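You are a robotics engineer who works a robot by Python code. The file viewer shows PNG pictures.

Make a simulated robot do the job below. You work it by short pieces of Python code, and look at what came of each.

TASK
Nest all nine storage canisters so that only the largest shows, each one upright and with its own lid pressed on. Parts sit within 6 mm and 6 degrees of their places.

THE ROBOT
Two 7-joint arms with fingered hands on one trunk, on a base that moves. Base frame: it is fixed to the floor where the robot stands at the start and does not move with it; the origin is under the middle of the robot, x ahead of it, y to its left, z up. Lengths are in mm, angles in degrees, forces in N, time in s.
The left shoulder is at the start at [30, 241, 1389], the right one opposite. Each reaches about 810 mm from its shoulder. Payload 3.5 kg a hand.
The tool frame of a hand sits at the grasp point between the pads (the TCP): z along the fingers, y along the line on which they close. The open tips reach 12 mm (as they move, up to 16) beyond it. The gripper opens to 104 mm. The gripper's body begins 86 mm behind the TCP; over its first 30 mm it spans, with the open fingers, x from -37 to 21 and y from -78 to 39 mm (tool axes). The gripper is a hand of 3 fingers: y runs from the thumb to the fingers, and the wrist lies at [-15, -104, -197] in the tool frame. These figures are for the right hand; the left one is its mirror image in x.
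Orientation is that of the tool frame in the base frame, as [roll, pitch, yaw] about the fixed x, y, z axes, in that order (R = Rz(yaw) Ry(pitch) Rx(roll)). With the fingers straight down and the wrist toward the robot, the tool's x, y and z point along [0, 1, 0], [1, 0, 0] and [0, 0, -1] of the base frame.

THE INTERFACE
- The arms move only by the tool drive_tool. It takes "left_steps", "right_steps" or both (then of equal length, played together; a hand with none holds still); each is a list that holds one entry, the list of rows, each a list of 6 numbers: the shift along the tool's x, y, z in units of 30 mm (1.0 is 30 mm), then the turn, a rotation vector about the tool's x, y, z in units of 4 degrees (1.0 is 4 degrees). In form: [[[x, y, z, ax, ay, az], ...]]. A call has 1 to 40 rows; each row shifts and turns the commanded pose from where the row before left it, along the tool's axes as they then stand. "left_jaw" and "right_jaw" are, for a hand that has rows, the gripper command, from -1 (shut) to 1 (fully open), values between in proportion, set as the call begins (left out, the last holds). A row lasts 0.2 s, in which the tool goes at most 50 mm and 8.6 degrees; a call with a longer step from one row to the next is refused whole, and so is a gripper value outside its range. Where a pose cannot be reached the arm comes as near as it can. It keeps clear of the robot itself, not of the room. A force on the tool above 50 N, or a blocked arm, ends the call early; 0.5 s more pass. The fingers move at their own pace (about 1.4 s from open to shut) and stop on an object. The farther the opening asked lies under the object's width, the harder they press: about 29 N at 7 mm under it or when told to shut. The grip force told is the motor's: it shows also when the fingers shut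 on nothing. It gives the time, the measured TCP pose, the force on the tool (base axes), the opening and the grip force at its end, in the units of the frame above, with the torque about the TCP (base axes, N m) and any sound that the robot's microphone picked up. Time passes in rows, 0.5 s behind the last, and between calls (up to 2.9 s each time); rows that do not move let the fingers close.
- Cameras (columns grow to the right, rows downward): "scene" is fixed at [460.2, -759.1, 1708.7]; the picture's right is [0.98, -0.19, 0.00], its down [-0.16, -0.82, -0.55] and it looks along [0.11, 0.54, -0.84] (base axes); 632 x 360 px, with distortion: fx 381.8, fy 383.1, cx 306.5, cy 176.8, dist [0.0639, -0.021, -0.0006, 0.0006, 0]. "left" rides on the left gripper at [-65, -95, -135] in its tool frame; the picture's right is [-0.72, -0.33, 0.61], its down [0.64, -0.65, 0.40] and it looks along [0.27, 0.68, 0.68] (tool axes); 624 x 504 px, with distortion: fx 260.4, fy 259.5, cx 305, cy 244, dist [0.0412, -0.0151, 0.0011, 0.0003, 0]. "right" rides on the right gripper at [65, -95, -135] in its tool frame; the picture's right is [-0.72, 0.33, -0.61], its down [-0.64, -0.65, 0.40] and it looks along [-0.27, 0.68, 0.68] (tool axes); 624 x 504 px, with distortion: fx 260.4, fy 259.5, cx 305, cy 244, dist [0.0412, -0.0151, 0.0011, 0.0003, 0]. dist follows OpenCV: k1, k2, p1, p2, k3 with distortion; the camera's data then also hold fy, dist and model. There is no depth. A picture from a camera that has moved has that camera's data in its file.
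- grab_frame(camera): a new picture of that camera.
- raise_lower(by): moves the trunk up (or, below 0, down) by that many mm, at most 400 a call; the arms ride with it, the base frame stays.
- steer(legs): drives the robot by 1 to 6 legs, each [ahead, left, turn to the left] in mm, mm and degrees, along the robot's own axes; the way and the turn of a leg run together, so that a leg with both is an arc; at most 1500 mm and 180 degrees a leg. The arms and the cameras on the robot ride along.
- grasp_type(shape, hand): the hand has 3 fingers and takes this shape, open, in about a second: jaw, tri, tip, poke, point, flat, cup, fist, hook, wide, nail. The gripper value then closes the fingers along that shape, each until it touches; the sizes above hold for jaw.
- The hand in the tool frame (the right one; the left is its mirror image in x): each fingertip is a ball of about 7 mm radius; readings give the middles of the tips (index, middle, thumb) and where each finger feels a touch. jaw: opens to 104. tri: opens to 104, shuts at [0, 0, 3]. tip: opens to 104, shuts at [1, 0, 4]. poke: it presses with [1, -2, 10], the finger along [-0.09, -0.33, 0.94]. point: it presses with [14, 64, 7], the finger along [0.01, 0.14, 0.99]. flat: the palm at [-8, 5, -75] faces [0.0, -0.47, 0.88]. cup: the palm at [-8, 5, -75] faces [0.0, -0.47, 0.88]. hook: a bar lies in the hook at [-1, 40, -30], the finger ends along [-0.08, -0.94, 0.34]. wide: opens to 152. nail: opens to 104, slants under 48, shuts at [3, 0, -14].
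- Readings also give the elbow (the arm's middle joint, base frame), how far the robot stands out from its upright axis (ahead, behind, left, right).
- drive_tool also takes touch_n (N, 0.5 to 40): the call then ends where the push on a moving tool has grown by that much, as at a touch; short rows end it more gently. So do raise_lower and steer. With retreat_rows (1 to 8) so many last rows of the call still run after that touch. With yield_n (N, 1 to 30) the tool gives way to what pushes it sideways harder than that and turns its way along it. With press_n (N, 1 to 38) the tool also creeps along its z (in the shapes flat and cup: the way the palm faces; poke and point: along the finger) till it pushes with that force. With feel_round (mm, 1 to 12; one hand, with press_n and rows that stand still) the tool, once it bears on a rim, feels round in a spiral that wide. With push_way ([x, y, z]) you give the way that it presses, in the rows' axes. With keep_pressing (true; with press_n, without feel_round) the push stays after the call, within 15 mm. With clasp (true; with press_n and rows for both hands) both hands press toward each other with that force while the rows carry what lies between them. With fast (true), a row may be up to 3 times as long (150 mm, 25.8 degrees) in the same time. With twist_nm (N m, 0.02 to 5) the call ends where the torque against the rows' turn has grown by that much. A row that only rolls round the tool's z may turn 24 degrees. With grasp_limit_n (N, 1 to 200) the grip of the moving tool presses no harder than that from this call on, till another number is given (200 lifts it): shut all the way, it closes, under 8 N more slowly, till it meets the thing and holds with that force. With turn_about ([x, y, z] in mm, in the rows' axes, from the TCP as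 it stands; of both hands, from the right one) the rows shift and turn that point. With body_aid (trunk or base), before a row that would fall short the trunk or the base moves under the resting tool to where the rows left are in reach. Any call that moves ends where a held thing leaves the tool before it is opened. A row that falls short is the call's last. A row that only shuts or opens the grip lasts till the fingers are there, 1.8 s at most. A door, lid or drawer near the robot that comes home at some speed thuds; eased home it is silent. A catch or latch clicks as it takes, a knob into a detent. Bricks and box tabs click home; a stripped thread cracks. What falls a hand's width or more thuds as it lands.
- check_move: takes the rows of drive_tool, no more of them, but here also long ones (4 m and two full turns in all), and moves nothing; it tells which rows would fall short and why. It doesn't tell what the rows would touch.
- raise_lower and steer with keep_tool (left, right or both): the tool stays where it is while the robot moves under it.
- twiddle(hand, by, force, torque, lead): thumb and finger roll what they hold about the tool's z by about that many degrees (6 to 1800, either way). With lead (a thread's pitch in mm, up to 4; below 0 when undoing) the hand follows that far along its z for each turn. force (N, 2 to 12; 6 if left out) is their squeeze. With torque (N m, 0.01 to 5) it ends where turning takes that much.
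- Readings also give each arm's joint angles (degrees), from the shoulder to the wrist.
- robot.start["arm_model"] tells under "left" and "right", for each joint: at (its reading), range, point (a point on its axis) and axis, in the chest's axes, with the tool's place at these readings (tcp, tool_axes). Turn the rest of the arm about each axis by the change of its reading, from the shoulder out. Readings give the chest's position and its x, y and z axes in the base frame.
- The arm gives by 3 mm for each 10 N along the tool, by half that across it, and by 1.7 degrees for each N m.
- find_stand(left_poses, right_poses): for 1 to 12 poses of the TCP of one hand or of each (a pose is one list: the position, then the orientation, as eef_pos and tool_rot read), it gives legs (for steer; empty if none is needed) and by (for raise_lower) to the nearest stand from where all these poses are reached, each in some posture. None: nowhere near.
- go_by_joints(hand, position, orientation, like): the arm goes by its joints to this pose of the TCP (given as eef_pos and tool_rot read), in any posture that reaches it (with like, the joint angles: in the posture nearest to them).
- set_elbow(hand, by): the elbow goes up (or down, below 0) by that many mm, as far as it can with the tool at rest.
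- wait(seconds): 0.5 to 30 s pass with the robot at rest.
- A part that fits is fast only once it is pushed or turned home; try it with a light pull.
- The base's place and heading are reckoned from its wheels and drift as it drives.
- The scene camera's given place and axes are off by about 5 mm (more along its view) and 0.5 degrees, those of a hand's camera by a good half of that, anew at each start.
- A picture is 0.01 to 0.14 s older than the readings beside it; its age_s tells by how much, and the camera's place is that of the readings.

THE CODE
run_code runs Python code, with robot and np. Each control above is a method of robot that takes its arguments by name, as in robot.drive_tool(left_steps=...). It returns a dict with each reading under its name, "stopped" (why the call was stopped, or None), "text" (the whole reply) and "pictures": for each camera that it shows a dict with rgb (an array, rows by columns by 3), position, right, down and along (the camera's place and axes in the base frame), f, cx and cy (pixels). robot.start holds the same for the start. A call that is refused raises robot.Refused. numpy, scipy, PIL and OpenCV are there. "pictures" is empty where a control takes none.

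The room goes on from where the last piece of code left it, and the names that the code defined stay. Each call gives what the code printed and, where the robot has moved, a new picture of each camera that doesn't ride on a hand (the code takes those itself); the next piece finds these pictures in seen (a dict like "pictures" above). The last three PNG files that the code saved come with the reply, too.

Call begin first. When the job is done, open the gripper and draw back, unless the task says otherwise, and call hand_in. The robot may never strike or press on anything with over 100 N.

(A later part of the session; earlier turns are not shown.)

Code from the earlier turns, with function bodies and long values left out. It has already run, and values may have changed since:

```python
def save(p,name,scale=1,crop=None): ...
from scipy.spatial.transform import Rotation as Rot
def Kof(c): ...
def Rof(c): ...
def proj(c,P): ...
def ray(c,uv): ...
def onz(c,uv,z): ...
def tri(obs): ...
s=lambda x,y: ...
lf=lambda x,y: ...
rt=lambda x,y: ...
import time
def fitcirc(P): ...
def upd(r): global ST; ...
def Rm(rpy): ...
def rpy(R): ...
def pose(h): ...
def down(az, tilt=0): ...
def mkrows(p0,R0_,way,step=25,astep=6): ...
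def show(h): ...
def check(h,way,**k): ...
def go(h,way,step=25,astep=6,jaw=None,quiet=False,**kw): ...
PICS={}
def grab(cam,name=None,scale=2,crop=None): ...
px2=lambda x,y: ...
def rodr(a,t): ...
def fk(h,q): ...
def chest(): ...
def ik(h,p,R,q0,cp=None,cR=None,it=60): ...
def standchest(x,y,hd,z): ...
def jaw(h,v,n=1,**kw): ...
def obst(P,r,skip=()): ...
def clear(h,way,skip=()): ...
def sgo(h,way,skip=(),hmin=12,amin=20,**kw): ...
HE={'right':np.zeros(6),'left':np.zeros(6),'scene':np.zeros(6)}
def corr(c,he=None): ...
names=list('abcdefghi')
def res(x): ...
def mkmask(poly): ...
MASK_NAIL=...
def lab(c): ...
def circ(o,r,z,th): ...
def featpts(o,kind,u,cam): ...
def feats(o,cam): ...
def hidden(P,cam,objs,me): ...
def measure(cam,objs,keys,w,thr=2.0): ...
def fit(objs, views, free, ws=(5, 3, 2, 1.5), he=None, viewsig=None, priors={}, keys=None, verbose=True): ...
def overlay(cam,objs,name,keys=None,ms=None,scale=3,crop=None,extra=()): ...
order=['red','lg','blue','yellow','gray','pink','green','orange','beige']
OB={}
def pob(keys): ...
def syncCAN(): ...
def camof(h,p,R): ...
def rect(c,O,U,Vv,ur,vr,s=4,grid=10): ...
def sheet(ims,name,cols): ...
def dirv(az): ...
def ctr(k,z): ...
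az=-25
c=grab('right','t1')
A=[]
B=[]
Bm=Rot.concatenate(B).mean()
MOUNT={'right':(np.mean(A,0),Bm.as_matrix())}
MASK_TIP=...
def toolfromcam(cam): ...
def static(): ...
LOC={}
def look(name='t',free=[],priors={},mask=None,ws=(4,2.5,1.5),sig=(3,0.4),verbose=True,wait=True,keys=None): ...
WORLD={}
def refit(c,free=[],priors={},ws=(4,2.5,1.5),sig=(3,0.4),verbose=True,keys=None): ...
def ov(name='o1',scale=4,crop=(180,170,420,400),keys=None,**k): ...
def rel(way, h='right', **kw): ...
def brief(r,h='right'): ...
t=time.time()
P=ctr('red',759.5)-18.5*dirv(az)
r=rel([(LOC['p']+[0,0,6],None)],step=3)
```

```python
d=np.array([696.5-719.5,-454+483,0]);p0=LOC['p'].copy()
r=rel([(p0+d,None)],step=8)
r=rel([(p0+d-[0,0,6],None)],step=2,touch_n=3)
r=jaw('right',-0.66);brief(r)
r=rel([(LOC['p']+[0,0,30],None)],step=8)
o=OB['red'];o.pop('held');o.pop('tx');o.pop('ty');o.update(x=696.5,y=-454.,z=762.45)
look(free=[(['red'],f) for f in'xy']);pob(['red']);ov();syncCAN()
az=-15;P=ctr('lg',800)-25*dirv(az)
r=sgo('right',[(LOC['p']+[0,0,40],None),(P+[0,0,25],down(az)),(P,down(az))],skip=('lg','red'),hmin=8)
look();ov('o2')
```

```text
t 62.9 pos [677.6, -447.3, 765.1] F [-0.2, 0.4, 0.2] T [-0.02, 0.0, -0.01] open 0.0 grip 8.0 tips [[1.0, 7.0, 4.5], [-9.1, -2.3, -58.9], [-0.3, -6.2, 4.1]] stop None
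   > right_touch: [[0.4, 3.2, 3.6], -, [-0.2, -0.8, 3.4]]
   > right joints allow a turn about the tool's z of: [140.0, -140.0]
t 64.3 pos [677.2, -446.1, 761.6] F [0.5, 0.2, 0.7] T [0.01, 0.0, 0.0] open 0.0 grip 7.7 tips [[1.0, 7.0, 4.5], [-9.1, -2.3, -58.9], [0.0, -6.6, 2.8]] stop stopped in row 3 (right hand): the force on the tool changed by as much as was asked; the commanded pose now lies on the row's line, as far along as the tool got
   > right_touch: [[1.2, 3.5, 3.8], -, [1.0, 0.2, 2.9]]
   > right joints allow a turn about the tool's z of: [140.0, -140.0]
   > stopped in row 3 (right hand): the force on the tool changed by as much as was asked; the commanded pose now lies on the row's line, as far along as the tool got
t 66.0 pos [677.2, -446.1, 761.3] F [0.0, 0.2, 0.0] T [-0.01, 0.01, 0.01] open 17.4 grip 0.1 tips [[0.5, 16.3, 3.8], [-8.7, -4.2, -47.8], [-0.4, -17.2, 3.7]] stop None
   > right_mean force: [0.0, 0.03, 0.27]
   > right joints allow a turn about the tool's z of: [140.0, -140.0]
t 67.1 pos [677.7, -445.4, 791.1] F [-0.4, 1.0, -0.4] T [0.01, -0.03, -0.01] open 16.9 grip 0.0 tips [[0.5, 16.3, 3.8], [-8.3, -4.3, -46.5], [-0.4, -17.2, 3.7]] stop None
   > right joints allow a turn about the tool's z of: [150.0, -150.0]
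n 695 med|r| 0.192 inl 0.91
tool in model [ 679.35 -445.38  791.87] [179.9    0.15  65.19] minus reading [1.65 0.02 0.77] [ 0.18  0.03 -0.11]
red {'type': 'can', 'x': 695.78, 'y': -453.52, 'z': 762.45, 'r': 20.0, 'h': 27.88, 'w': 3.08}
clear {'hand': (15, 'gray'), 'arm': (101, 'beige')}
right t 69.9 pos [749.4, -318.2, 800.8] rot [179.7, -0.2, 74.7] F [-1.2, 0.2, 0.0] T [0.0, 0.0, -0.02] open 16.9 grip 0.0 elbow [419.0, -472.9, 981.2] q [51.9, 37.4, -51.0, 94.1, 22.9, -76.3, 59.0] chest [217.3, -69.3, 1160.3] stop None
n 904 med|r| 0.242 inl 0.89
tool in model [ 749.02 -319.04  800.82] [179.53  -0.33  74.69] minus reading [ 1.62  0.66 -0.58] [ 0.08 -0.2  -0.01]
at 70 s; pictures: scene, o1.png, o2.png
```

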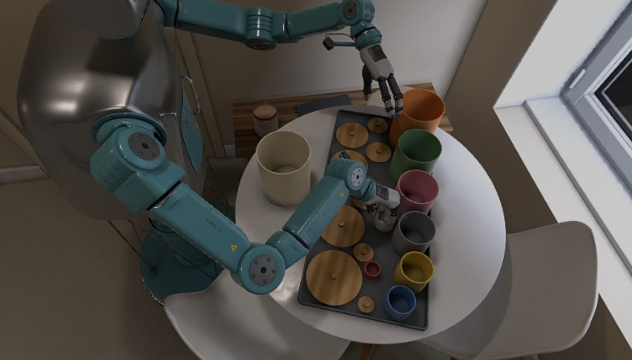

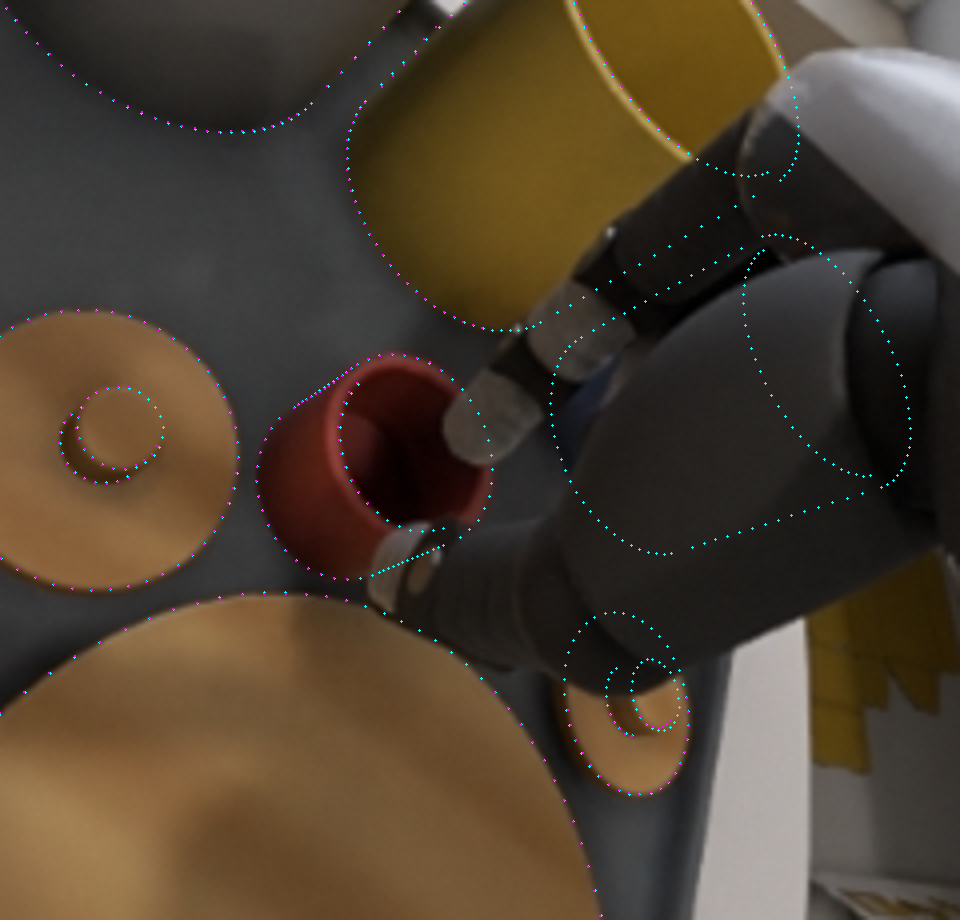

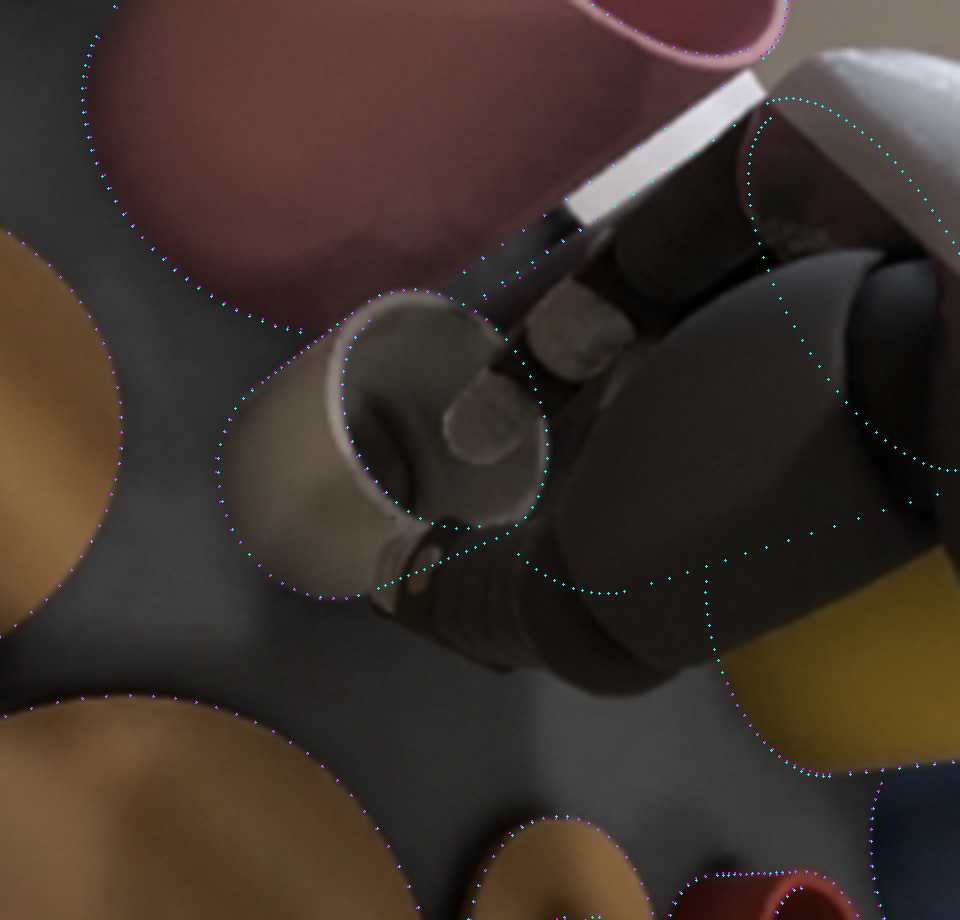

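```python
P=ctr('lg',OB['lg']['z']-4)-25*dirv(az)
r=rel([(P+[0,0,18],down(az))],quiet=True);r=rel([(P,None)],step=4,touch_n=4)
r=jaw('right',-1,grasp_limit_n=12);brief(r)
p0=LOC['p'].copy();d=np.array([749.5-OB['lg']['x'],-322.5-OB['lg']['y'],0])
r=rel([(p0+[0,0,7],None),(p0+d+[0,0,7],None)],step=5)
r=rel([(p0+d,None)],step=2,touch_n=4)
r=jaw('right',-0.66);brief(r)
r=rel([(LOC['p']+[0,0,32],None)],step=8)
OB['lg'].update(x=749.5,y=-322.5)
look(free=[(['lg'],f) for f in'xy']);pob(['lg']);ov();syncCAN()
upd(robot.grasp_type(shape='tip',hand='right')) if False else None
az=-20;P=ctr('i',775)
r=sgo('right',[(LOC['p']+[-20,0,30],None),(P+[0,0,60],down(az))],hmin=8)
r=jaw('right',-0.45);brief(r)
r=sgo('right',[(P,down(az))],hmin=5)
look();ov('o2')
```

```text
t 72.2 pos [747.2, -319.4, 775.9] F [-0.2, -0.1, 0.1] T [0.02, -0.01, 0.02] open 16.9 grip 0.0 tips [[0.5, 16.3, 3.8], [-8.3, -4.3, -46.5], [-0.4, -17.2, 3.7]] stop None
   > right joints allow a turn about the tool's z of: [100.0, -110.0]
t 73.7 pos [747.2, -319.4, 776.1] F [0.0, -0.9, -0.4] T [-0.05, -0.01, -0.01] open 0.0 grip 12.2 tips [[1.1, 4.8, 4.4], [-9.1, -4.2, -51.2], [0.0, -6.8, 2.6]] stop None
   > right_mean force: [-0.06, 0.03, 0.05]
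   > right_touch: [[0.6, 1.2, 3.8], -, [-0.4, -2.1, 3.1]]
   > right joints allow a turn about the tool's z of: [100.0, -110.0]
t 75.6 pos [724.6, -316.1, 783.6] F [0.9, -0.2, 0.0] T [0.02, 0.02, -0.02] open 0.0 grip 12.0 tips [[1.1, 4.8, 4.4], [-8.1, -2.6, -59.6], [0.0, -6.8, 2.6]] stop None
   > right_touch: [[0.4, 1.3, 2.5], -, [1.5, -2.2, 3.2]]
   > right joints allow a turn about the tool's z of: [110.0, -130.0]
t 76.8 pos [724.2, -317.4, 775.9] F [0.7, -0.5, 1.1] T [-0.03, -0.01, 0.0] open 0.0 grip 11.8 tips [[1.8, 4.4, 3.9], [-8.1, -2.6, -59.6], [0.0, -6.8, 2.6]] stop None
   > right_touch: [[0.9, 0.6, 3.4], -, [1.2, -2.3, 3.0]]
   > right joints allow a turn about the tool's z of: [110.0, -120.0]
t 78.5 pos [724.2, -317.5, 776.0] F [-0.1, -0.9, 0.1] T [0.0, 0.01, 0.0] open 16.0 grip 0.1 tips [[0.0, 16.8, 4.0], [-8.6, -4.6, -48.0], [0.0, -16.6, 3.0]] stop None
   > right_mean force: [-0.22, -0.06, 0.11]
   > right joints allow a turn about the tool's z of: [110.0, -120.0]
t 79.7 pos [724.5, -316.5, 808.6] F [-0.3, -1.1, 0.3] T [0.02, -0.04, 0.0] open 16.0 grip 0.0 tips [[0.0, 16.8, 4.0], [-8.3, -4.6, -46.8], [0.0, -16.6, 3.0]] stop None
   > right joints allow a turn about the tool's z of: [60.0, -130.0]
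n 1009 med|r| 0.203 inl 0.9
tool in model [ 725.78 -316.15  808.18] [-179.97    0.24   75.18] minus reading [ 1.28  0.35 -0.32] [ 0.01 -0.18 -0.02]
lg {'type': 'can', 'x': 748.68, 'y': -319.81, 'z': 780.18, 'r': 26.5, 'h': 45.52, 'w': 3.08}
clear {'hand': (37, 'blue'), 'arm': (110, 'beige')}
right t 82.7 pos [657.2, -529.7, 836.1] rot [179.9, -0.2, 70.0] F [-0.4, -1.0, -0.6] T [0.0, -0.02, -0.02] open 16.0 grip 0.1 elbow [294.3, -597.9, 1082.1] q [33.1, 75.6, -37.4, 105.6, 43.4, -56.7, 55.6] chest [215.0, -68.1, 1161.1] stop None
t 83.7 pos [657.0, -529.4, 835.8] F [0.8, 0.0, -0.5] T [0.0, 0.01, 0.01] open 25.8 grip 0.0 tips [[1.3, 21.8, 4.0], [-8.3, -4.6, -46.8], [0.1, -22.1, 3.1]] stop None
   > right_mean force: [0.18, -0.09, -0.11]
   > right joints allow a turn about the tool's z of: [160.0, -130.0]
clear {'hand': (5, 'blue'), 'arm': (161, 'chair')}
right t 84.8 pos [659.5, -532.1, 773.9] rot [-179.8, 0.0, 69.9] F [-0.4, -0.1, 0.5] T [0.05, -0.01, -0.01] open 25.9 grip 0.0 elbow [300.4, -585.0, 1055.8] q [31.2, 70.2, -42.1, 98.6, 36.6, -50.3, 57.5] chest [215.1, -67.7, 1159.8] stop None
n 597 med|r| 0.225 inl 0.89
tool in model [ 660.46 -531.16  772.94] [-179.74   -0.39   70.11] minus reading [ 0.96  0.64 -1.06] [ 0.48 -0.11  0.21]
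at 85 s; pictures: scene, o1.png, o2.png
```

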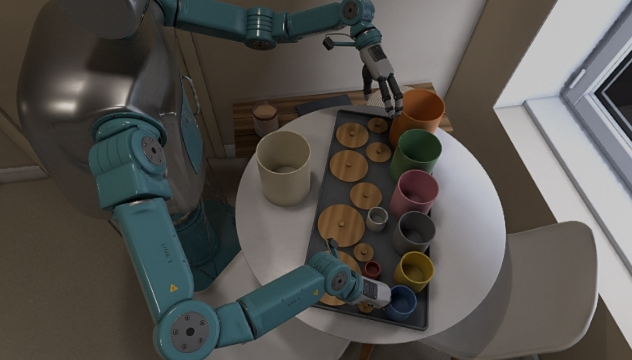

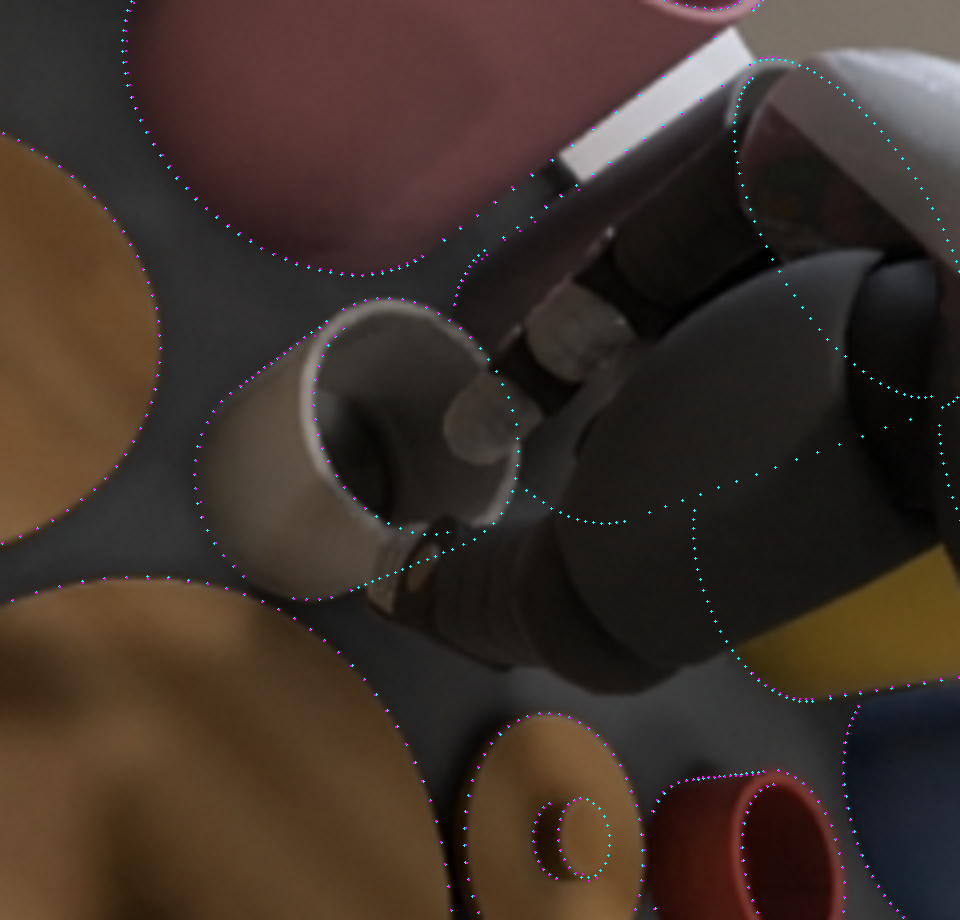

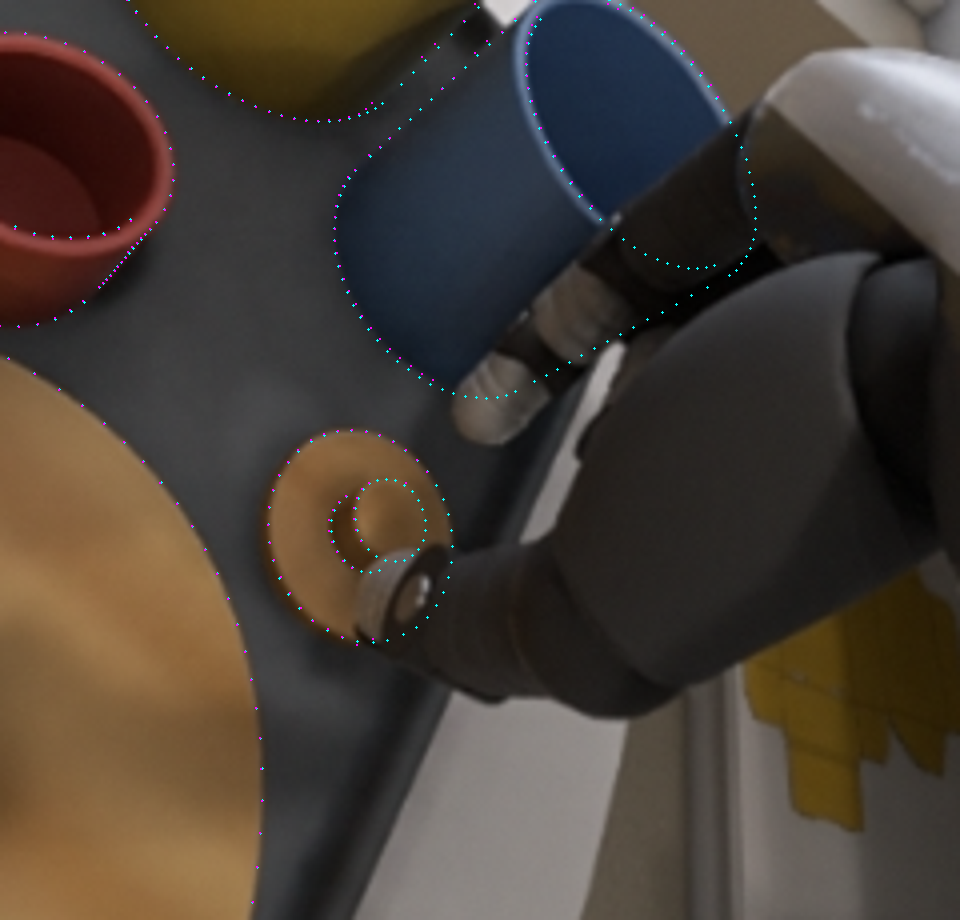

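```python
syncCAN()
r=rel([(LOC['p']+[-4,0,45],None)],step=10,quiet=True)
for az in(-60,-50,40,50,60):
    way=[(ctr('i',820),down(az)),(ctr('i',751),None),(ctr('i',800),None),(ctr('red',800),None),(ctr('red',776),None),(ctr('red',835),None),(ctr('lg',835),None),(ctr('lg',782),None)]
    print(az,clear('right',way,skip=('red','lg','table')),clear('right',way[:2],skip=('red','lg','table'))[2])
```

```text
-60 ({'hand': (14, 'blue'), 'arm': (64, 'beige')}, np.float64(0.0), array([  56.57,   22.38,  -53.28,   77.94,   11.1 , -100.49,   95.17])) [ 35.77  55.69 -41.87  94.16  21.24 -81.71  91.36]
-50 ({'hand': (9, 'blue'), 'arm': (66, 'beige')}, np.float64(0.0), array([ 54.84,  25.81, -53.22,  82.82,  11.93, -95.52,  87.9 ])) [ 33.7   59.19 -41.88  96.11  22.87 -73.85  84.66]
40 ({'hand': (8, 'blue'), 'arm': (114, 'gray')}, np.float64(0.0), array([ 55.9 ,  43.05, -52.97,  78.45,  70.33, -51.86, -18.1 ])) [ 37.98  63.97 -40.84  69.71 103.67 -49.41 -58.6 ]
50 ({'hand': (13, 'blue'), 'arm': (107, 'gray')}, np.float64(0.1), array([ 57.54,  41.24, -52.2 ,  72.67,  79.33, -55.33, -34.98])) [ 41.81  60.45 -40.27  62.52 105.74 -58.7  -71.72]
60 ({'hand': (17, 'pink'), 'arm': (101, 'gray')}, np.float64(0.0), array([ 59.48,  38.51, -51.1 ,  65.87,  85.69, -60.93, -50.41])) [ 46.69  56.57 -40.62  54.4  105.5  -68.03 -83.53]
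at 87 s; pictures: scene
```

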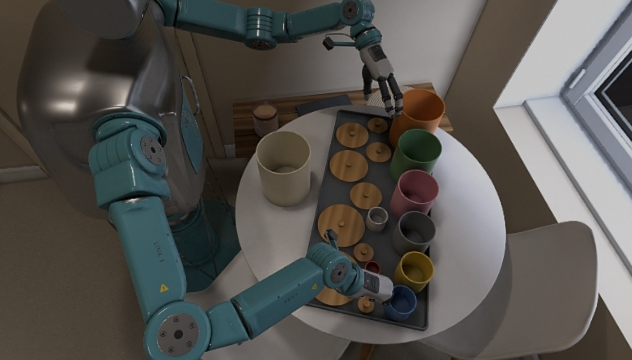

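```python
az=50
r=sgo('right',[(ctr('i',825),down(az)),(ctr('i',775),None)],hmin=8,jaw=-0.56)
look()
r=rel([(ctr('i',763),down(az))],step=6);look();ov('o1',scale=6,crop=(230,220,370,370))
r=rel([(ctr('i',748),down(az))],step=1.5,touch_n=2.5);look();ov('o2',scale=6,crop=(230,220,370,370))
```

```text
clear {'hand': (16, 'blue'), 'arm': (150, 'blue')}
right t 89.8 pos [658.7, -530.3, 772.2] rot [180.0, 0.0, 139.9] F [0.2, -0.5, -0.2] T [0.0, 0.01, -0.01] open 23.5 grip 0.1 elbow [338.4, -569.3, 1033.6] q [40.9, 62.2, -37.3, 66.5, 103.9, -60.4, -67.9] chest [215.3, -67.8, 1159.7] stop None
n 1369 med|r| 0.199 inl 0.91
tool in model [ 656.76 -530.9   772.79] [-179.74   -0.11  139.79] minus reading [-1.84 -0.5   0.39] [-0.11  0.11 -0.01]
t 91.0 pos [661.9, -530.4, 764.9] F [0.2, 0.2, 0.3] T [0.0, -0.03, -0.02] open 23.5 grip 0.1 tips [[0.1, 18.5, 3.8], [-8.3, -4.6, -46.8], [-0.2, -19.0, 3.1]] stop None
   > right joints allow a turn about the tool's z of: [30.0, -40.0]
n 1315 med|r| 0.214 inl 0.9
tool in model [ 659.23 -531.08  762.94] [-179.75   -0.06  139.79] minus reading [-2.27 -0.38  0.34] [-0.08  0.15 -0.01]
t 93.6 pos [661.5, -530.4, 754.8] F [-0.2, -0.6, -0.3] T [0.02, -0.02, 0.0] open 24.6 grip 0.0 tips [[0.1, 18.5, 3.8], [-8.3, -4.6, -46.8], [-0.2, -19.0, 3.1]] stop stopped in row 8 (right hand): the force on the tool changed by as much as was asked; the commanded pose now lies on the row's line, as far along as the tool got
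   > right_touch: [-, -, [-0.4, -19.6, 10.0]]
   > right joints allow a turn about the tool's z of: [30.0, -30.0]
   > stopped in row 8 (right hand): the force on the tool changed by as much as was asked; the commanded pose now lies on the row's line, as far along as the tool got
n 1314 med|r| 0.217 inl 0.89
tool in model [ 659.31 -531.22  755.93] [179.65   0.12 140.26] minus reading [-2.39 -0.52  0.93] [-0.06  0.16 -0.04]
at 94 s; pictures: scene, o1.png, o2.png
```

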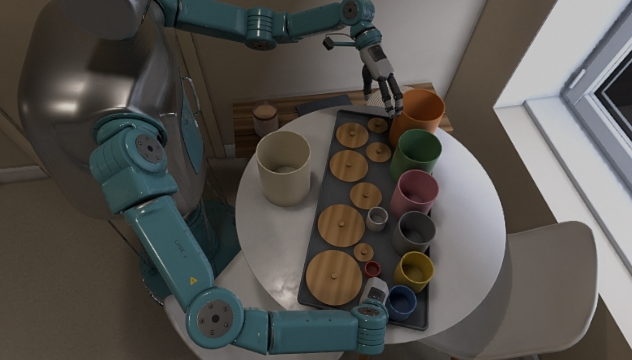

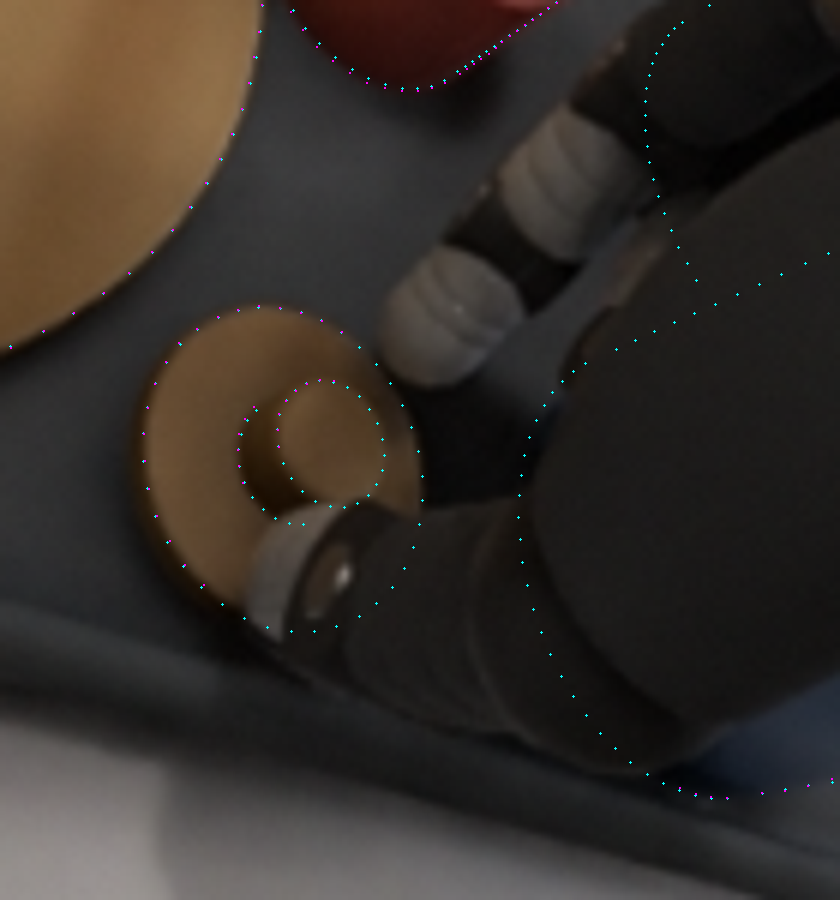

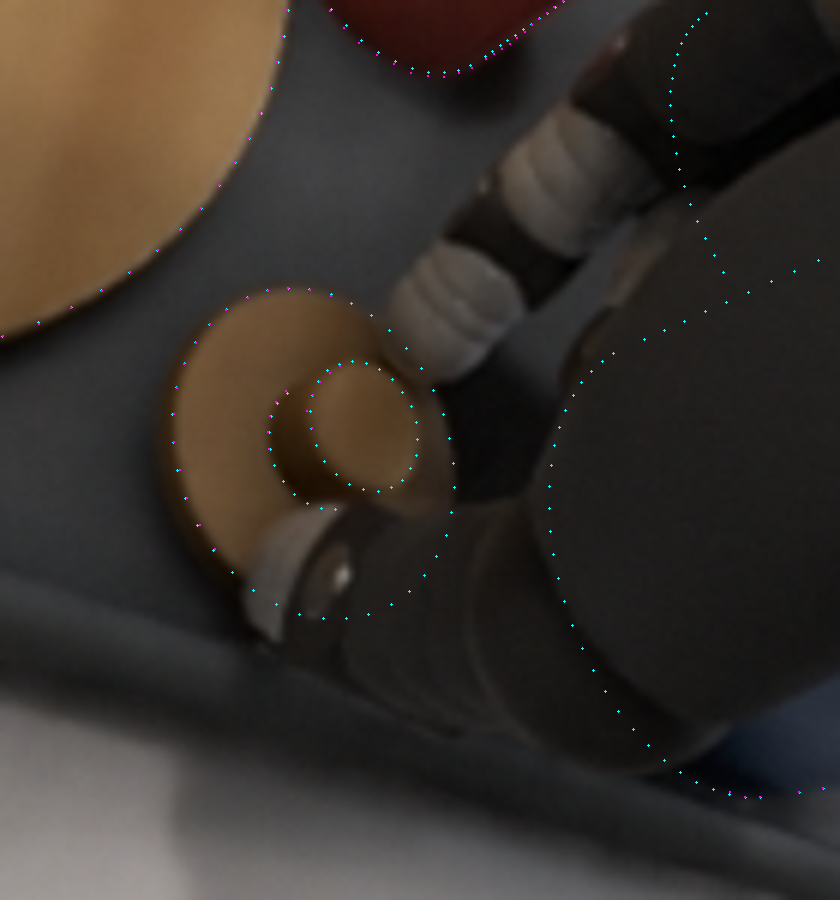

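```python
PICS['w0']=PICS['t'];TOUCH=[(754.8-10.0)]
r=rel([(LOC['p']+[0,0,60],None)],step=10,quiet=True)
def Rt(az,ti=0,ro=0):return down(az,ti)@Rot.from_euler('y',ro,degrees=True).as_matrix()
views=[((665,-500,850),60,0,0),((690,-450,860),45,-22,0),((670,-440,850),20,0,25),((660,-420,850),0,0,-25),((680,-430,850),-15,22,0),((700,-440,860),-60,0,0),((700,-430,870),-40,-20,10),((680,-380,860),10,10,0)]
for i,(p,a_,ti,ro) in enumerate(views):
    r=sgo('right',[(p,Rt(a_,ti,ro))],quiet=True)
    if r is None: continue
    upd(robot.wait(seconds=0.5));c=grab('right');c['mask']=MASK_TIP|MASK_NAIL;PICS['w%d'%(i+1)]=c
show('right')
```

```text
right t 113.9 pos [680.0, -379.5, 859.5] rot [170.3, 0.2, 99.8] F [-0.1, 0.4, 1.4] T [-0.02, -0.03, -0.01] open 25.2 grip 0.1 elbow [315.7, -565.3, 1021.3] q [30.2, 61.9, -29.9, 117.5, 38.6, -55.9, 35.0] chest [216.6, -68.6, 1158.0] stop None
at 114 s; pictures: scene
```

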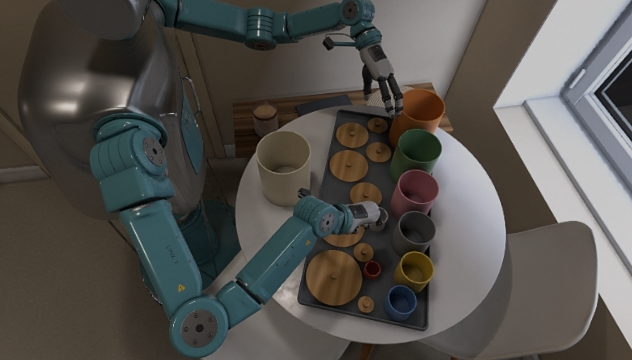

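```python
Wv=[PICS[k] for k in PICS if k[0]=='w'];print(len(Wv))
V=Wv+[PICS[v] for v in['v1','v2','v4','v5','c4']]
for k in('red','lg'):OB[k]['marg']=28
cans=['blue','yellow','gray','pink','green','orange']
free=[([k],f) for k in names for f in'xy']+[(names,f) for f in('z','kh')]+[([k],f) for k in cans for f in'xyz']
t=time.time();cams,M,x=fit(OB,V,free,ws=(6,3,1.5),he='right',viewsig=(0.8,0.15));print(time.time()-t)
for k in('red','lg'):OB[k].pop('marg')
pob(names+cans);print(HE['right'],MOUNT['right'][1].T@HE['right'][:3]);print(x[-6*len(V):].reshape(-1,6))
for v,c in zip(V,cams):
    p,R=toolfromcam(c);print(v['tool'][0],p-v['tool'][0],np.degrees(Rot.from_matrix(R@v['tool'][1].T).as_rotvec()))
```

```text
9
n 12846 med|r| 0.139 inl 0.93
41.89322090148926
a {'type': 'lid', 'x': 598.42, 'y': -447.03, 'z': 743.42, 'r': 71.9, 'h': 0.6, 'kr': 7.62, 'kh': 8.46}
b {'type': 'lid', 'x': 652.33, 'y': -308.96, 'z': 743.42, 'r': 65.4, 'h': 0.6, 'kr': 7.62, 'kh': 8.46}
c {'type': 'lid', 'x': 724.45, 'y': -117.55, 'z': 743.42, 'r': 58.9, 'h': 0.6, 'kr': 7.62, 'kh': 8.46}
d {'type': 'lid', 'x': 766.48, 'y': -2.49, 'z': 743.42, 'r': 52.4, 'h': 0.6, 'kr': 7.62, 'kh': 8.46}
e {'type': 'lid', 'x': 746.11, 'y': -230.97, 'z': 743.42, 'r': 45.9, 'h': 0.6, 'kr': 7.62, 'kh': 8.46}
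f {'type': 'lid', 'x': 829.46, 'y': -85.34, 'z': 743.42, 'r': 39.4, 'h': 0.6, 'kr': 7.62, 'kh': 8.46}
g {'type': 'lid', 'x': 859.49, 'y': 21.9, 'z': 743.42, 'r': 32.9, 'h': 0.6, 'kr': 7.62, 'kh': 8.46}
h {'type': 'lid', 'x': 691.16, 'y': -398.39, 'z': 743.42, 'r': 26.4, 'h': 0.6, 'kr': 7.62, 'kh': 8.46}
i {'type': 'lid', 'x': 659.25, 'y': -529.42, 'z': 743.42, 'r': 19.9, 'h': 0.6, 'kr': 7.62, 'kh': 8.46}
blue {'type': 'can', 'x': 732.87, 'y': -547.5, 'z': 800.57, 'r': 33.0, 'h': 64.2, 'w': 3.08}
yellow {'type': 'can', 'x': 788.43, 'y': -485.94, 'z': 818.67, 'r': 39.5, 'h': 81.36, 'w': 3.08}
gray {'type': 'can', 'x': 818.32, 'y': -394.1, 'z': 836.7, 'r': 46.0, 'h': 99.86, 'w': 3.08}
pink {'type': 'can', 'x': 855.42, 'y': -290.23, 'z': 854.9, 'r': 52.5, 'h': 117.35, 'w': 3.08}
green {'type': 'can', 'x': 897.62, 'y': -174.87, 'z': 872.74, 'r': 59.0, 'h': 135.96, 'w': 3.08}
orange {'type': 'can', 'x': 946.78, 'y': -45.89, 'z': 889.86, 'r': 65.5, 'h': 154.15, 'w': 3.08}
[-0.63  1.49 -5.51 -0.06 -0.37  0.04] [ 0.98 -4.95 -2.75]
[[-0.05  0.42  0.35  0.19  0.12 -0.09]
 [-0.09  0.15  0.17 -0.01 -0.03  0.06]
 [-0.67 -0.36  0.47  0.15 -0.11 -0.02]
 [ 0.14 -0.69  0.41 -0.04 -0.14  0.04]
 [-0.89  0.26  0.18  0.03  0.03 -0.03]
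 [ 0.08  0.32  0.24 -0.1  -0.09  0.01]
 [ 0.26 -0.31  0.08  0.03  0.17 -0.04]
 [ 0.13 -0.89 -0.66 -0.12  0.07 -0.09]
 [ 0.49 -0.41 -0.22  0.07 -0.07 -0.01]
 [ 0.07  0.99 -0.23 -0.07 -0.05  0.04]
 [-0.07  0.34 -0.32 -0.08  0.1   0.08]
 [ 0.93  0.25  0.65 -0.04 -0.    0.13]
 [ 0.01 -0.35 -0.67  0.04 -0.05  0.02]
 [-0.32  0.27 -0.51 -0.06  0.02 -0.08]]
[ 661.7 -530.7  755. ] [-0.74 -0.17  0.31] [-0.05  0.22 -0.05]
[ 664.4 -499.7  850.1] [-0.34 -0.34  0.74] [-0.06  0.06 -0.1 ]
[ 690.7 -449.6  861.8] [-0.84 -0.94  0.39] [-0.07  0.04 -0.04]
[ 671.  -440.6  848.7] [-1.09 -0.34  0.72] [-0.01  0.02 -0.05]
[ 657.9 -420.7  850.7] [ 0.75  1.48 -0.67] [-0.    0.04  0.02]
[ 681.3 -429.1  851. ] [-0.83  1.41 -1.05] [ 0.01 -0.02  0.02]
[ 698.6 -440.7  860. ] [1.87 1.69 0.35] [-0.04 -0.16 -0.02]
[ 700.6 -430.7  869.8] [0.67 1.77 0.39] [ 0.14 -0.13  0.06]
[ 680.  -379.5  859.5] [-0.39  1.33 -0.13] [ 0.    0.   -0.01]
[ 680.4 -478.5  859.6] [-0.05  0.06  1.57] [-0.09  0.05  0.1 ]
[ 640.1 -520.9  821.9] [ 0.08  0.47 -0.32] [ 0.1  -0.22  0.04]
[ 649.4 -379.2  829.2] [ 0.19 -0.18 -0.18] [-0.   -0.01  0.14]
[ 699.6 -329.8  901.3] [ 0.55 -0.25 -0.16] [-0.06 -0.04  0.03]
[ 560.7 -398.6  950.4] [-0.45 -0.37  1.12] [ 0.07 -0.07  0.06]
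at 114 s; pictures: none, as the robot has not moved
```

```python
ZT=736.9
for n,k in enumerate(order[:8]):OB[k]['h']=28+18*n-0.2
OB['red'].update(x=696.5,y=-452,z=765.);OB['lg'].update(x=749.5,y=-318,z=782.8)
cams,M,x=fit(OB,Wv,[([k],f) for k in('red','lg') for f in'xyz'],ws=(3,1.5),viewsig=(1,0.2),keys=static());pob(['red','lg']);syncCAN()
az=50
r=sgo('right',[(ctr('i',835),down(az)),(ctr('i',778),None)],hmin=8,jaw=-0.58)
look()
r=rel([(ctr('i',762),down(az))],step=6);look()
r=rel([(ctr('i',750),down(az))],step=1,touch_n=2);look();ov('o1',scale=6,crop=(230,220,370,370))
r=jaw('right',-1,n=2,grasp_limit_n=12);brief(r)
OB['i']['held']=True;OB['i'].update(tx=0.,ty=0.)
look(free=[(['i'],f) for f in'xy']);pob(['i']);ov('o2',scale=6,crop=(230,220,370,370))
```

```text
n 10663 med|r| 0.135 inl 0.94
red {'type': 'can', 'x': 696.63, 'y': -452.08, 'z': 764.44, 'r': 20.0, 'h': 27.8, 'w': 3.08}
lg {'type': 'can', 'x': 749.25, 'y': -318.11, 'z': 782.65, 'r': 26.5, 'h': 45.8, 'w': 3.08}
clear {'hand': (16, 'blue'), 'arm': (151, 'blue')}
right t 116.3 pos [659.8, -530.7, 777.0] rot [179.7, 0.2, 140.4] F [1.1, 1.1, 0.2] T [-0.02, -0.01, 0.03] open 21.6 grip 0.0 elbow [331.2, -567.1, 1030.3] q [38.2, 61.2, -31.3, 67.9, 100.7, -62.7, -67.1] chest [216.5, -68.6, 1158.1] stop None
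n 1442 med|r| 0.152 inl 0.9
tool in model [ 659.25 -529.18  777.16] [179.88   0.13 140.21] minus reading [-0.75  1.42 -0.04] [-0.09  0.16 -0.09]
t 118.0 pos [659.5, -529.4, 762.0] F [0.5, 0.7, 0.2] T [0.02, 0.0, 0.0] open 21.6 grip 0.1 tips [[-0.2, 16.4, 4.0], [-8.6, -3.6, -47.2], [0.6, -19.0, 3.0]] stop None
   > right joints allow a turn about the tool's z of: [30.0, -40.0]
n 1328 med|r| 0.156 inl 0.9
tool in model [ 659.13 -529.3   762.1 ] [-179.99   -0.18  139.9 ] minus reading [-0.37  0.2  -0.1 ] [-0.03  0.14  0.1 ]
t 121.0 pos [660.2, -528.2, 756.3] F [-0.1, -0.3, 1.2] T [0.0, -0.05, -0.02] open 20.2 grip 0.0 tips [[-0.1, 18.7, 4.1], [-9.5, -3.6, -46.9], [0.6, -19.0, 3.0]] stop stopped in row 10 (right hand): the force on the tool changed by as much as was asked; the commanded pose now lies on the row's line, as far along as the tool got
   > right_touch: [[-0.6, 18.3, 10.9], -, [0.6, -18.6, 10.7]]
   > right joints allow a turn about the tool's z of: [210.0, -40.0]
   > stopped in row 10 (right hand): the force on the tool changed by as much as was asked; the commanded pose now lies on the row's line, as far along as the tool got
n 1289 med|r| 0.155 inl 0.89
tool in model [ 659.35 -528.93  755.37] [-179.97   -0.19  139.91] minus reading [-0.75 -0.83 -0.53] [-0.04  0.16  0.11]
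t 122.5 pos [660.1, -528.2, 756.1] F [-0.1, 0.5, 1.8] T [-0.01, 0.01, -0.03] open 20.8 grip 11.7 tips [[-0.1, 18.7, 4.1], [-8.6, -2.9, -50.1], [-0.2, -18.3, 3.0]] stop None
   > right_mean force: [-0.26, -0.33, 1.24]
   > right_touch: [[0.8, 18.7, 12.3], -, [-2.9, -19.8, 11.7]]
   > right joints allow a turn about the tool's z of: [210.0, -40.0]
n 1294 med|r| 0.155 inl 0.9
tool in model [ 659.26 -529.01  755.47] [-179.93   -0.19  139.91] minus reading [-0.84 -0.81 -0.53] [-0.08  0.18  0.11]
i {'type': 'lid', 'x': 659.54, 'y': -529.04, 'z': 743.42, 'r': 19.9, 'h': 0.6, 'kr': 7.62, 'kh': 8.46, 'held': 1.0, 'tx': 0.0, 'ty': 0.0}
at 123 s; pictures: scene, o1.png, o2.png
```

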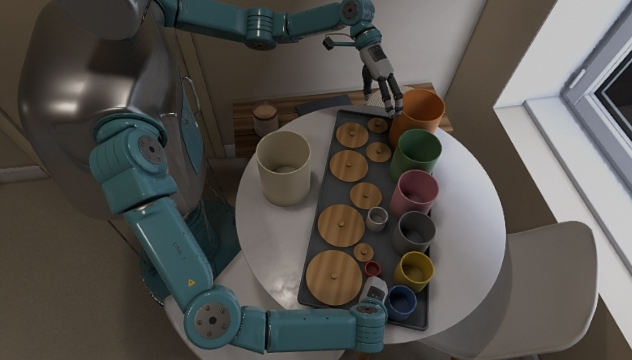

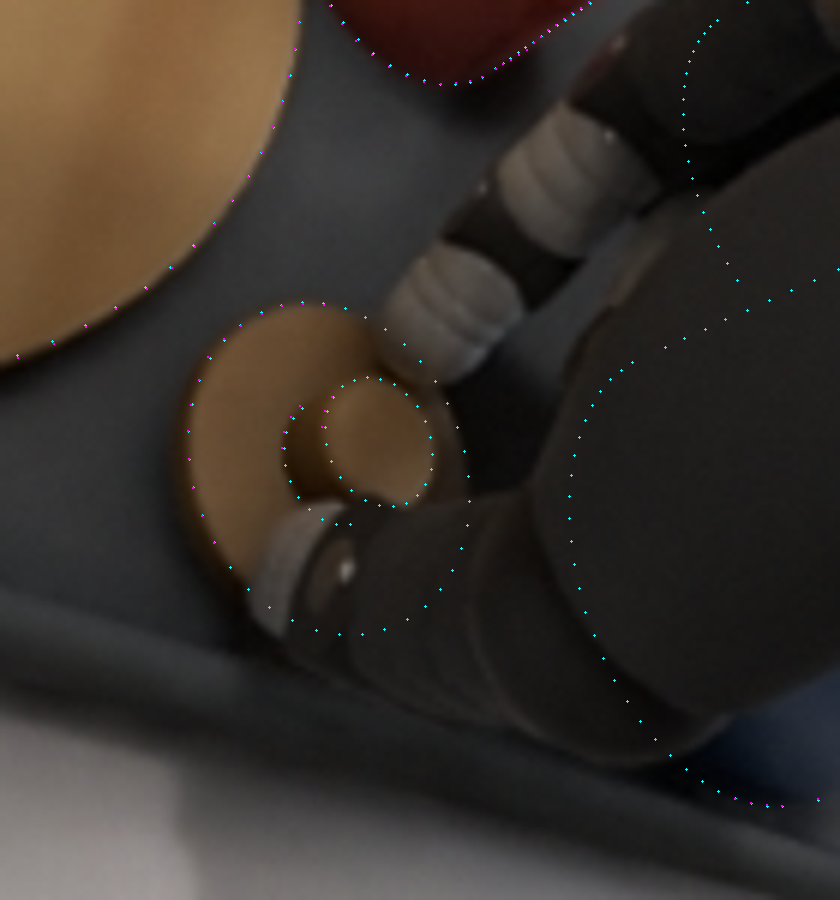

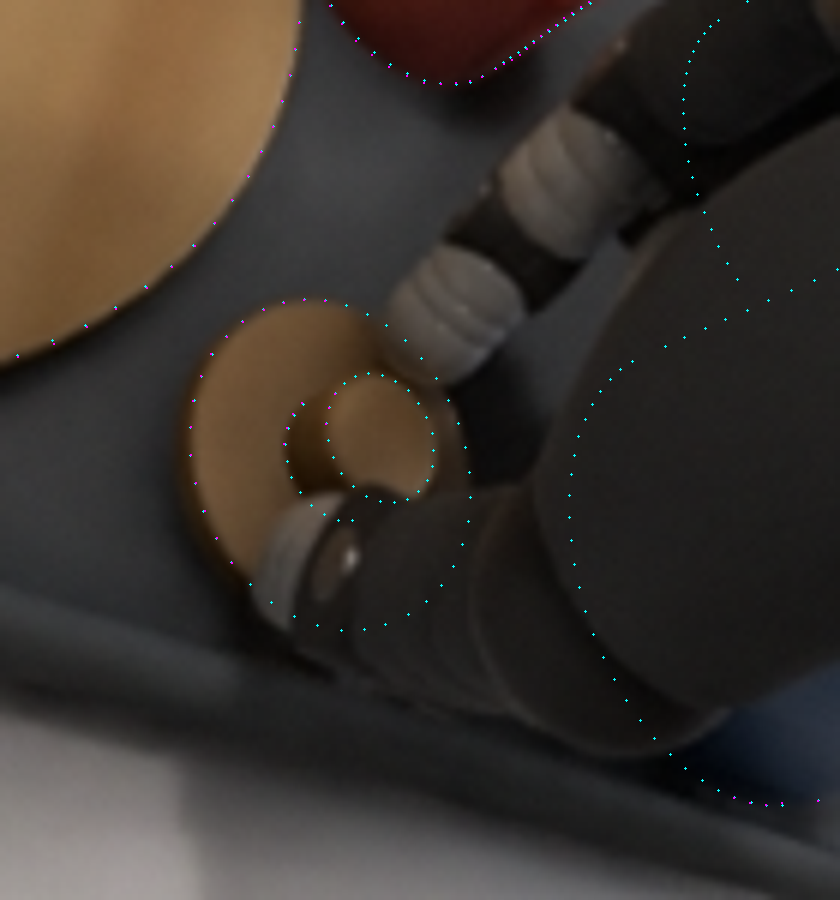

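```python
r=jaw('right',-0.55);brief(r)
r=rel([(ctr('i',756.8),down(az))],step=1)
r=jaw('right',-1,n=2,grasp_limit_n=12);brief(r)
look(free=[(['i'],f) for f in'xy']);pob(['i']);ov('o2',scale=6,crop=(230,220,370,370))
def inhand(k):
    o=OB[k];v=LOC['R'].T@(np.array([o['x'],o['y'],o['z']])-LOC['p']);n=Rot.from_rotvec(np.radians([o.get('tx',0),o.get('ty',0),0])).apply([0,0,1]);n=LOC['R'].T@n
    print(k,'in tool',v,'tilt in tool (about x,y)',np.degrees([n[1],-n[0]]));return v
inhand('i')
```

```text
t 123.7 pos [660.3, -527.9, 756.0] F [0.2, 0.2, 0.9] T [-0.04, -0.04, -0.05] open 23.3 grip 0.0 tips [[0.2, 18.9, 3.8], [-8.3, -2.9, -49.7], [-0.3, -18.3, 2.3]] stop None
   > right_mean force: [0.05, -0.14, 0.26]
   > right_touch: [-, -, [-0.6, -18.8, 11.9]]
   > right joints allow a turn about the tool's z of: [210.0, -40.0]
t 124.6 pos [659.7, -527.8, 755.9] F [-0.3, 0.1, 1.1] T [0.02, 0.0, 0.0] open 22.5 grip 0.1 tips [[0.8, 13.6, 1.2], [-8.2, -3.5, -50.0], [0.5, -13.0, 1.3]] stop None
   > right_touch: [[1.6, 8.2, 2.9], -, [0.9, -8.3, 3.5]]
   > right joints allow a turn about the tool's z of: [210.0, -40.0]
t 126.0 pos [659.9, -527.7, 756.4] F [-0.4, -0.3, 2.4] T [0.03, -0.02, -0.02] open 11.7 grip 5.6 tips [[0.8, 11.8, 3.8], [-8.4, -3.4, -53.6], [0.6, -14.0, 2.6]] stop None
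   > right_mean force: [-0.13, 0.0, 1.51]
   > right_touch: [[2.7, 8.1, 3.5], -, [1.4, -8.3, 4.0]]
   > right joints allow a turn about the tool's z of: [210.0, -40.0]
n 1308 med|r| 0.158 inl 0.9
tool in model [ 659.35 -528.8   756.84] [-179.98   -0.18  139.9 ] minus reading [-0.35 -1.    0.44] [-0.04  0.14  0.1 ]
i {'type': 'lid', 'x': 657.41, 'y': -526.4, 'z': 743.42, 'r': 19.9, 'h': 0.6, 'kr': 7.62, 'kh': 8.46, 'held': 1.0, 'tx': 0.0, 'ty': 0.0}
i in tool [ 2.99  0.59 13.43] tilt in tool (about x,y) [-0.02 -0.18]
at 126 s; pictures: scene, o2.png
```

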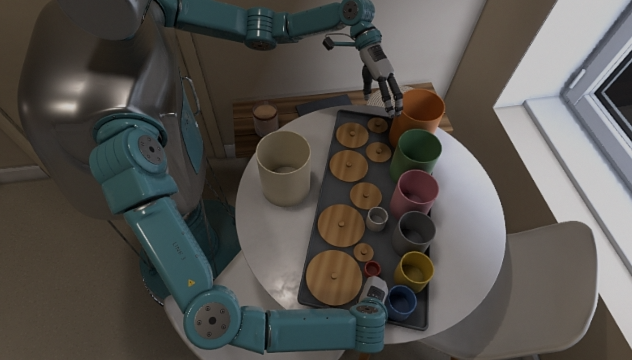

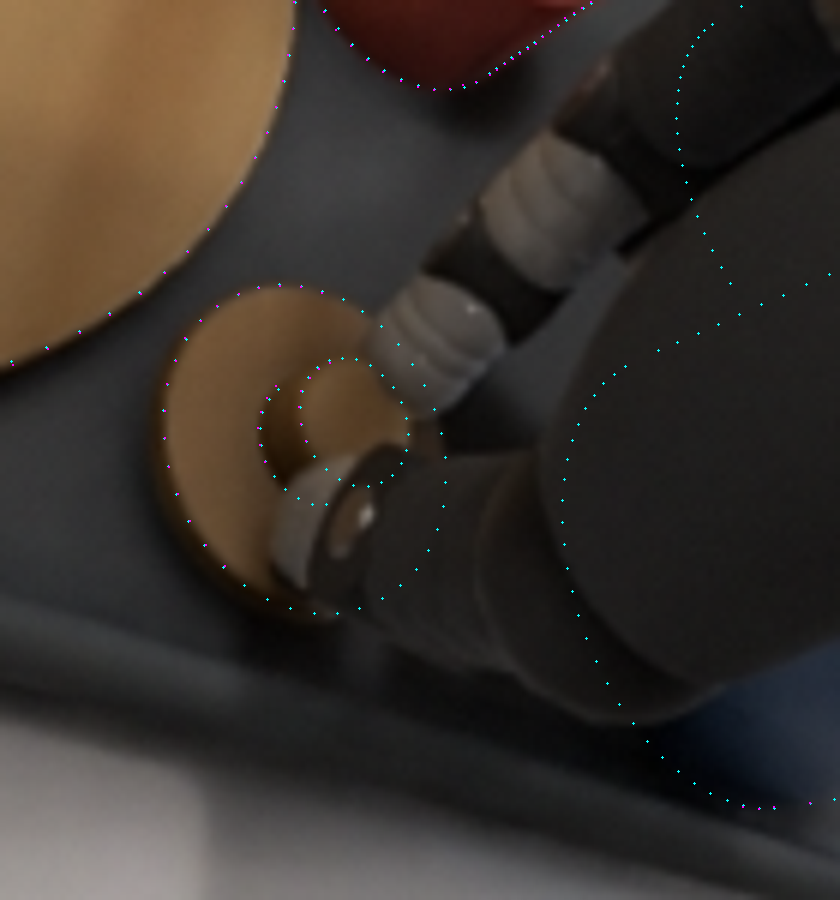

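```python
r=jaw('right',-0.55);brief(r)
r=rel([(LOC['p']+[0,0,10],None)],step=5,quiet=True)
OB['i'].pop('held');look(free=[(['i'],f) for f in'xy']);pob(['i'])
def over(k,z,az,off=(0,0)):
    R=down(az);return ctr(k,z)-R@np.array([off[0],off[1],0]),R
r=jaw('right',-0.62);brief(r)
r=rel([over('i',762,az,(0.6,0))],step=3)
r=rel([over('i',755.6,az,(0.6,0))],step=1.5)
r=jaw('right',-1,n=2,grasp_limit_n=10);brief(r)
OB['i']['held']=True
look(free=[(['i'],f) for f in'xy']);inhand('i');ov('o1',scale=6,crop=(230,220,370,370))
r=rel([(LOC['p']+[0,0,8],None)],step=4);OB['i']['z']+=8
look(free=[(['i'],f) for f in('x','y','z','tx','ty')]);inhand('i');ov('o2',scale=6,crop=(230,220,370,370))
```

```text
t 128.0 pos [659.7, -527.7, 755.7] F [0.3, 0.2, 0.1] T [0.03, 0.02, -0.01] open 24.0 grip 0.1 tips [[-0.3, 18.2, 4.4], [-8.4, -3.1, -53.8], [0.0, -19.3, 3.4]] stop None
   > right_mean force: [0.02, -0.15, 1.1]
   > right joints allow a turn about the tool's z of: [210.0, -40.0]
n 1358 med|r| 0.16 inl 0.91
tool in model [ 659.41 -528.94  766.15] [-179.99   -0.17  139.89] minus reading [-0.59  0.26 -0.25] [-0.04  0.12  0.09]
i {'type': 'lid', 'x': 657.47, 'y': -525.92, 'z': 743.42, 'r': 19.9, 'h': 0.6, 'kr': 7.62, 'kh': 8.46, 'tx': 0.0, 'ty': 0.0}
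t 130.3 pos [660.0, -529.2, 766.3] F [-0.4, 0.7, 0.3] T [0.0, 0.01, 0.01] open 20.7 grip 0.0 tips [[-0.1, 16.2, 5.0], [-8.9, -4.2, -47.6], [0.7, -17.6, 2.7]] stop None
   > right_mean force: [-0.07, 0.0, -0.06]
   > right joints allow a turn about the tool's z of: [210.0, -40.0]
t 131.0 pos [658.0, -524.9, 761.7] F [-0.2, 0.5, 1.0] T [-0.04, 0.01, -0.02] open 19.3 grip 0.0 tips [[-0.1, 16.2, 5.0], [-8.9, -4.2, -47.6], [-0.3, -17.9, 2.5]] stop None
   > right joints allow a turn about the tool's z of: [210.0, -40.0]
t 132.2 pos [659.6, -526.1, 756.5] F [0.3, -0.2, 0.1] T [-0.01, 0.0, -0.04] open 19.3 grip 0.0 tips [[-0.1, 16.2, 5.0], [-8.9, -4.2, -47.6], [-0.3, -17.9, 2.5]] stop None
   > right_touch: [[3.0, 18.2, 11.7], -, -]
   > right joints allow a turn about the tool's z of: [210.0, -40.0]
t 133.1 pos [658.3, -526.8, 757.9] F [-1.0, -0.9, 3.7] T [0.02, 0.01, -0.01] open 9.5 grip 10.0 tips [[0.9, 11.0, 3.9], [-9.3, -2.8, -48.6], [-0.7, -14.8, 2.8]] stop None
   > right_mean force: [-0.24, -0.01, 2.24]
   > right_touch: [[0.9, 7.9, 5.6], -, [0.6, -11.9, 4.7]]
   > right joints allow a turn about the tool's z of: [210.0, -40.0]
n 1341 med|r| 0.161 inl 0.89
tool in model [ 657.62 -526.47  757.11] [179.78   0.26 140.42] minus reading [-0.58  0.43 -0.59] [-0.06  0.22  0.11]
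i in tool [ 1.16  0.41 13.68] tilt in tool (about x,y) [0.22 0.26]
t 134.5 pos [658.3, -526.4, 764.2] F [-0.2, 0.4, 0.0] T [-0.03, 0.0, 0.0] open 10.2 grip 4.6 tips [[1.7, 12.2, 4.2], [-8.6, -2.5, -58.6], [0.0, -13.8, 3.2]] stop None
   > right_touch: [[0.8, 7.5, 4.7], -, [2.6, -7.8, 3.9]]
   > right joints allow a turn about the tool's z of: [210.0, -40.0]
n 1366 med|r| 0.156 inl 0.9
tool in model [ 657.48 -526.52  763.96] [179.78   0.24 140.4 ] minus reading [-0.92  0.08 -0.24] [-0.03  0.09 -0.1 ]
i in tool [ 0.84  1.79 16.07] tilt in tool (about x,y) [0.03 1.08]
at 135 s; pictures: scene, o1.png, o2.png
```

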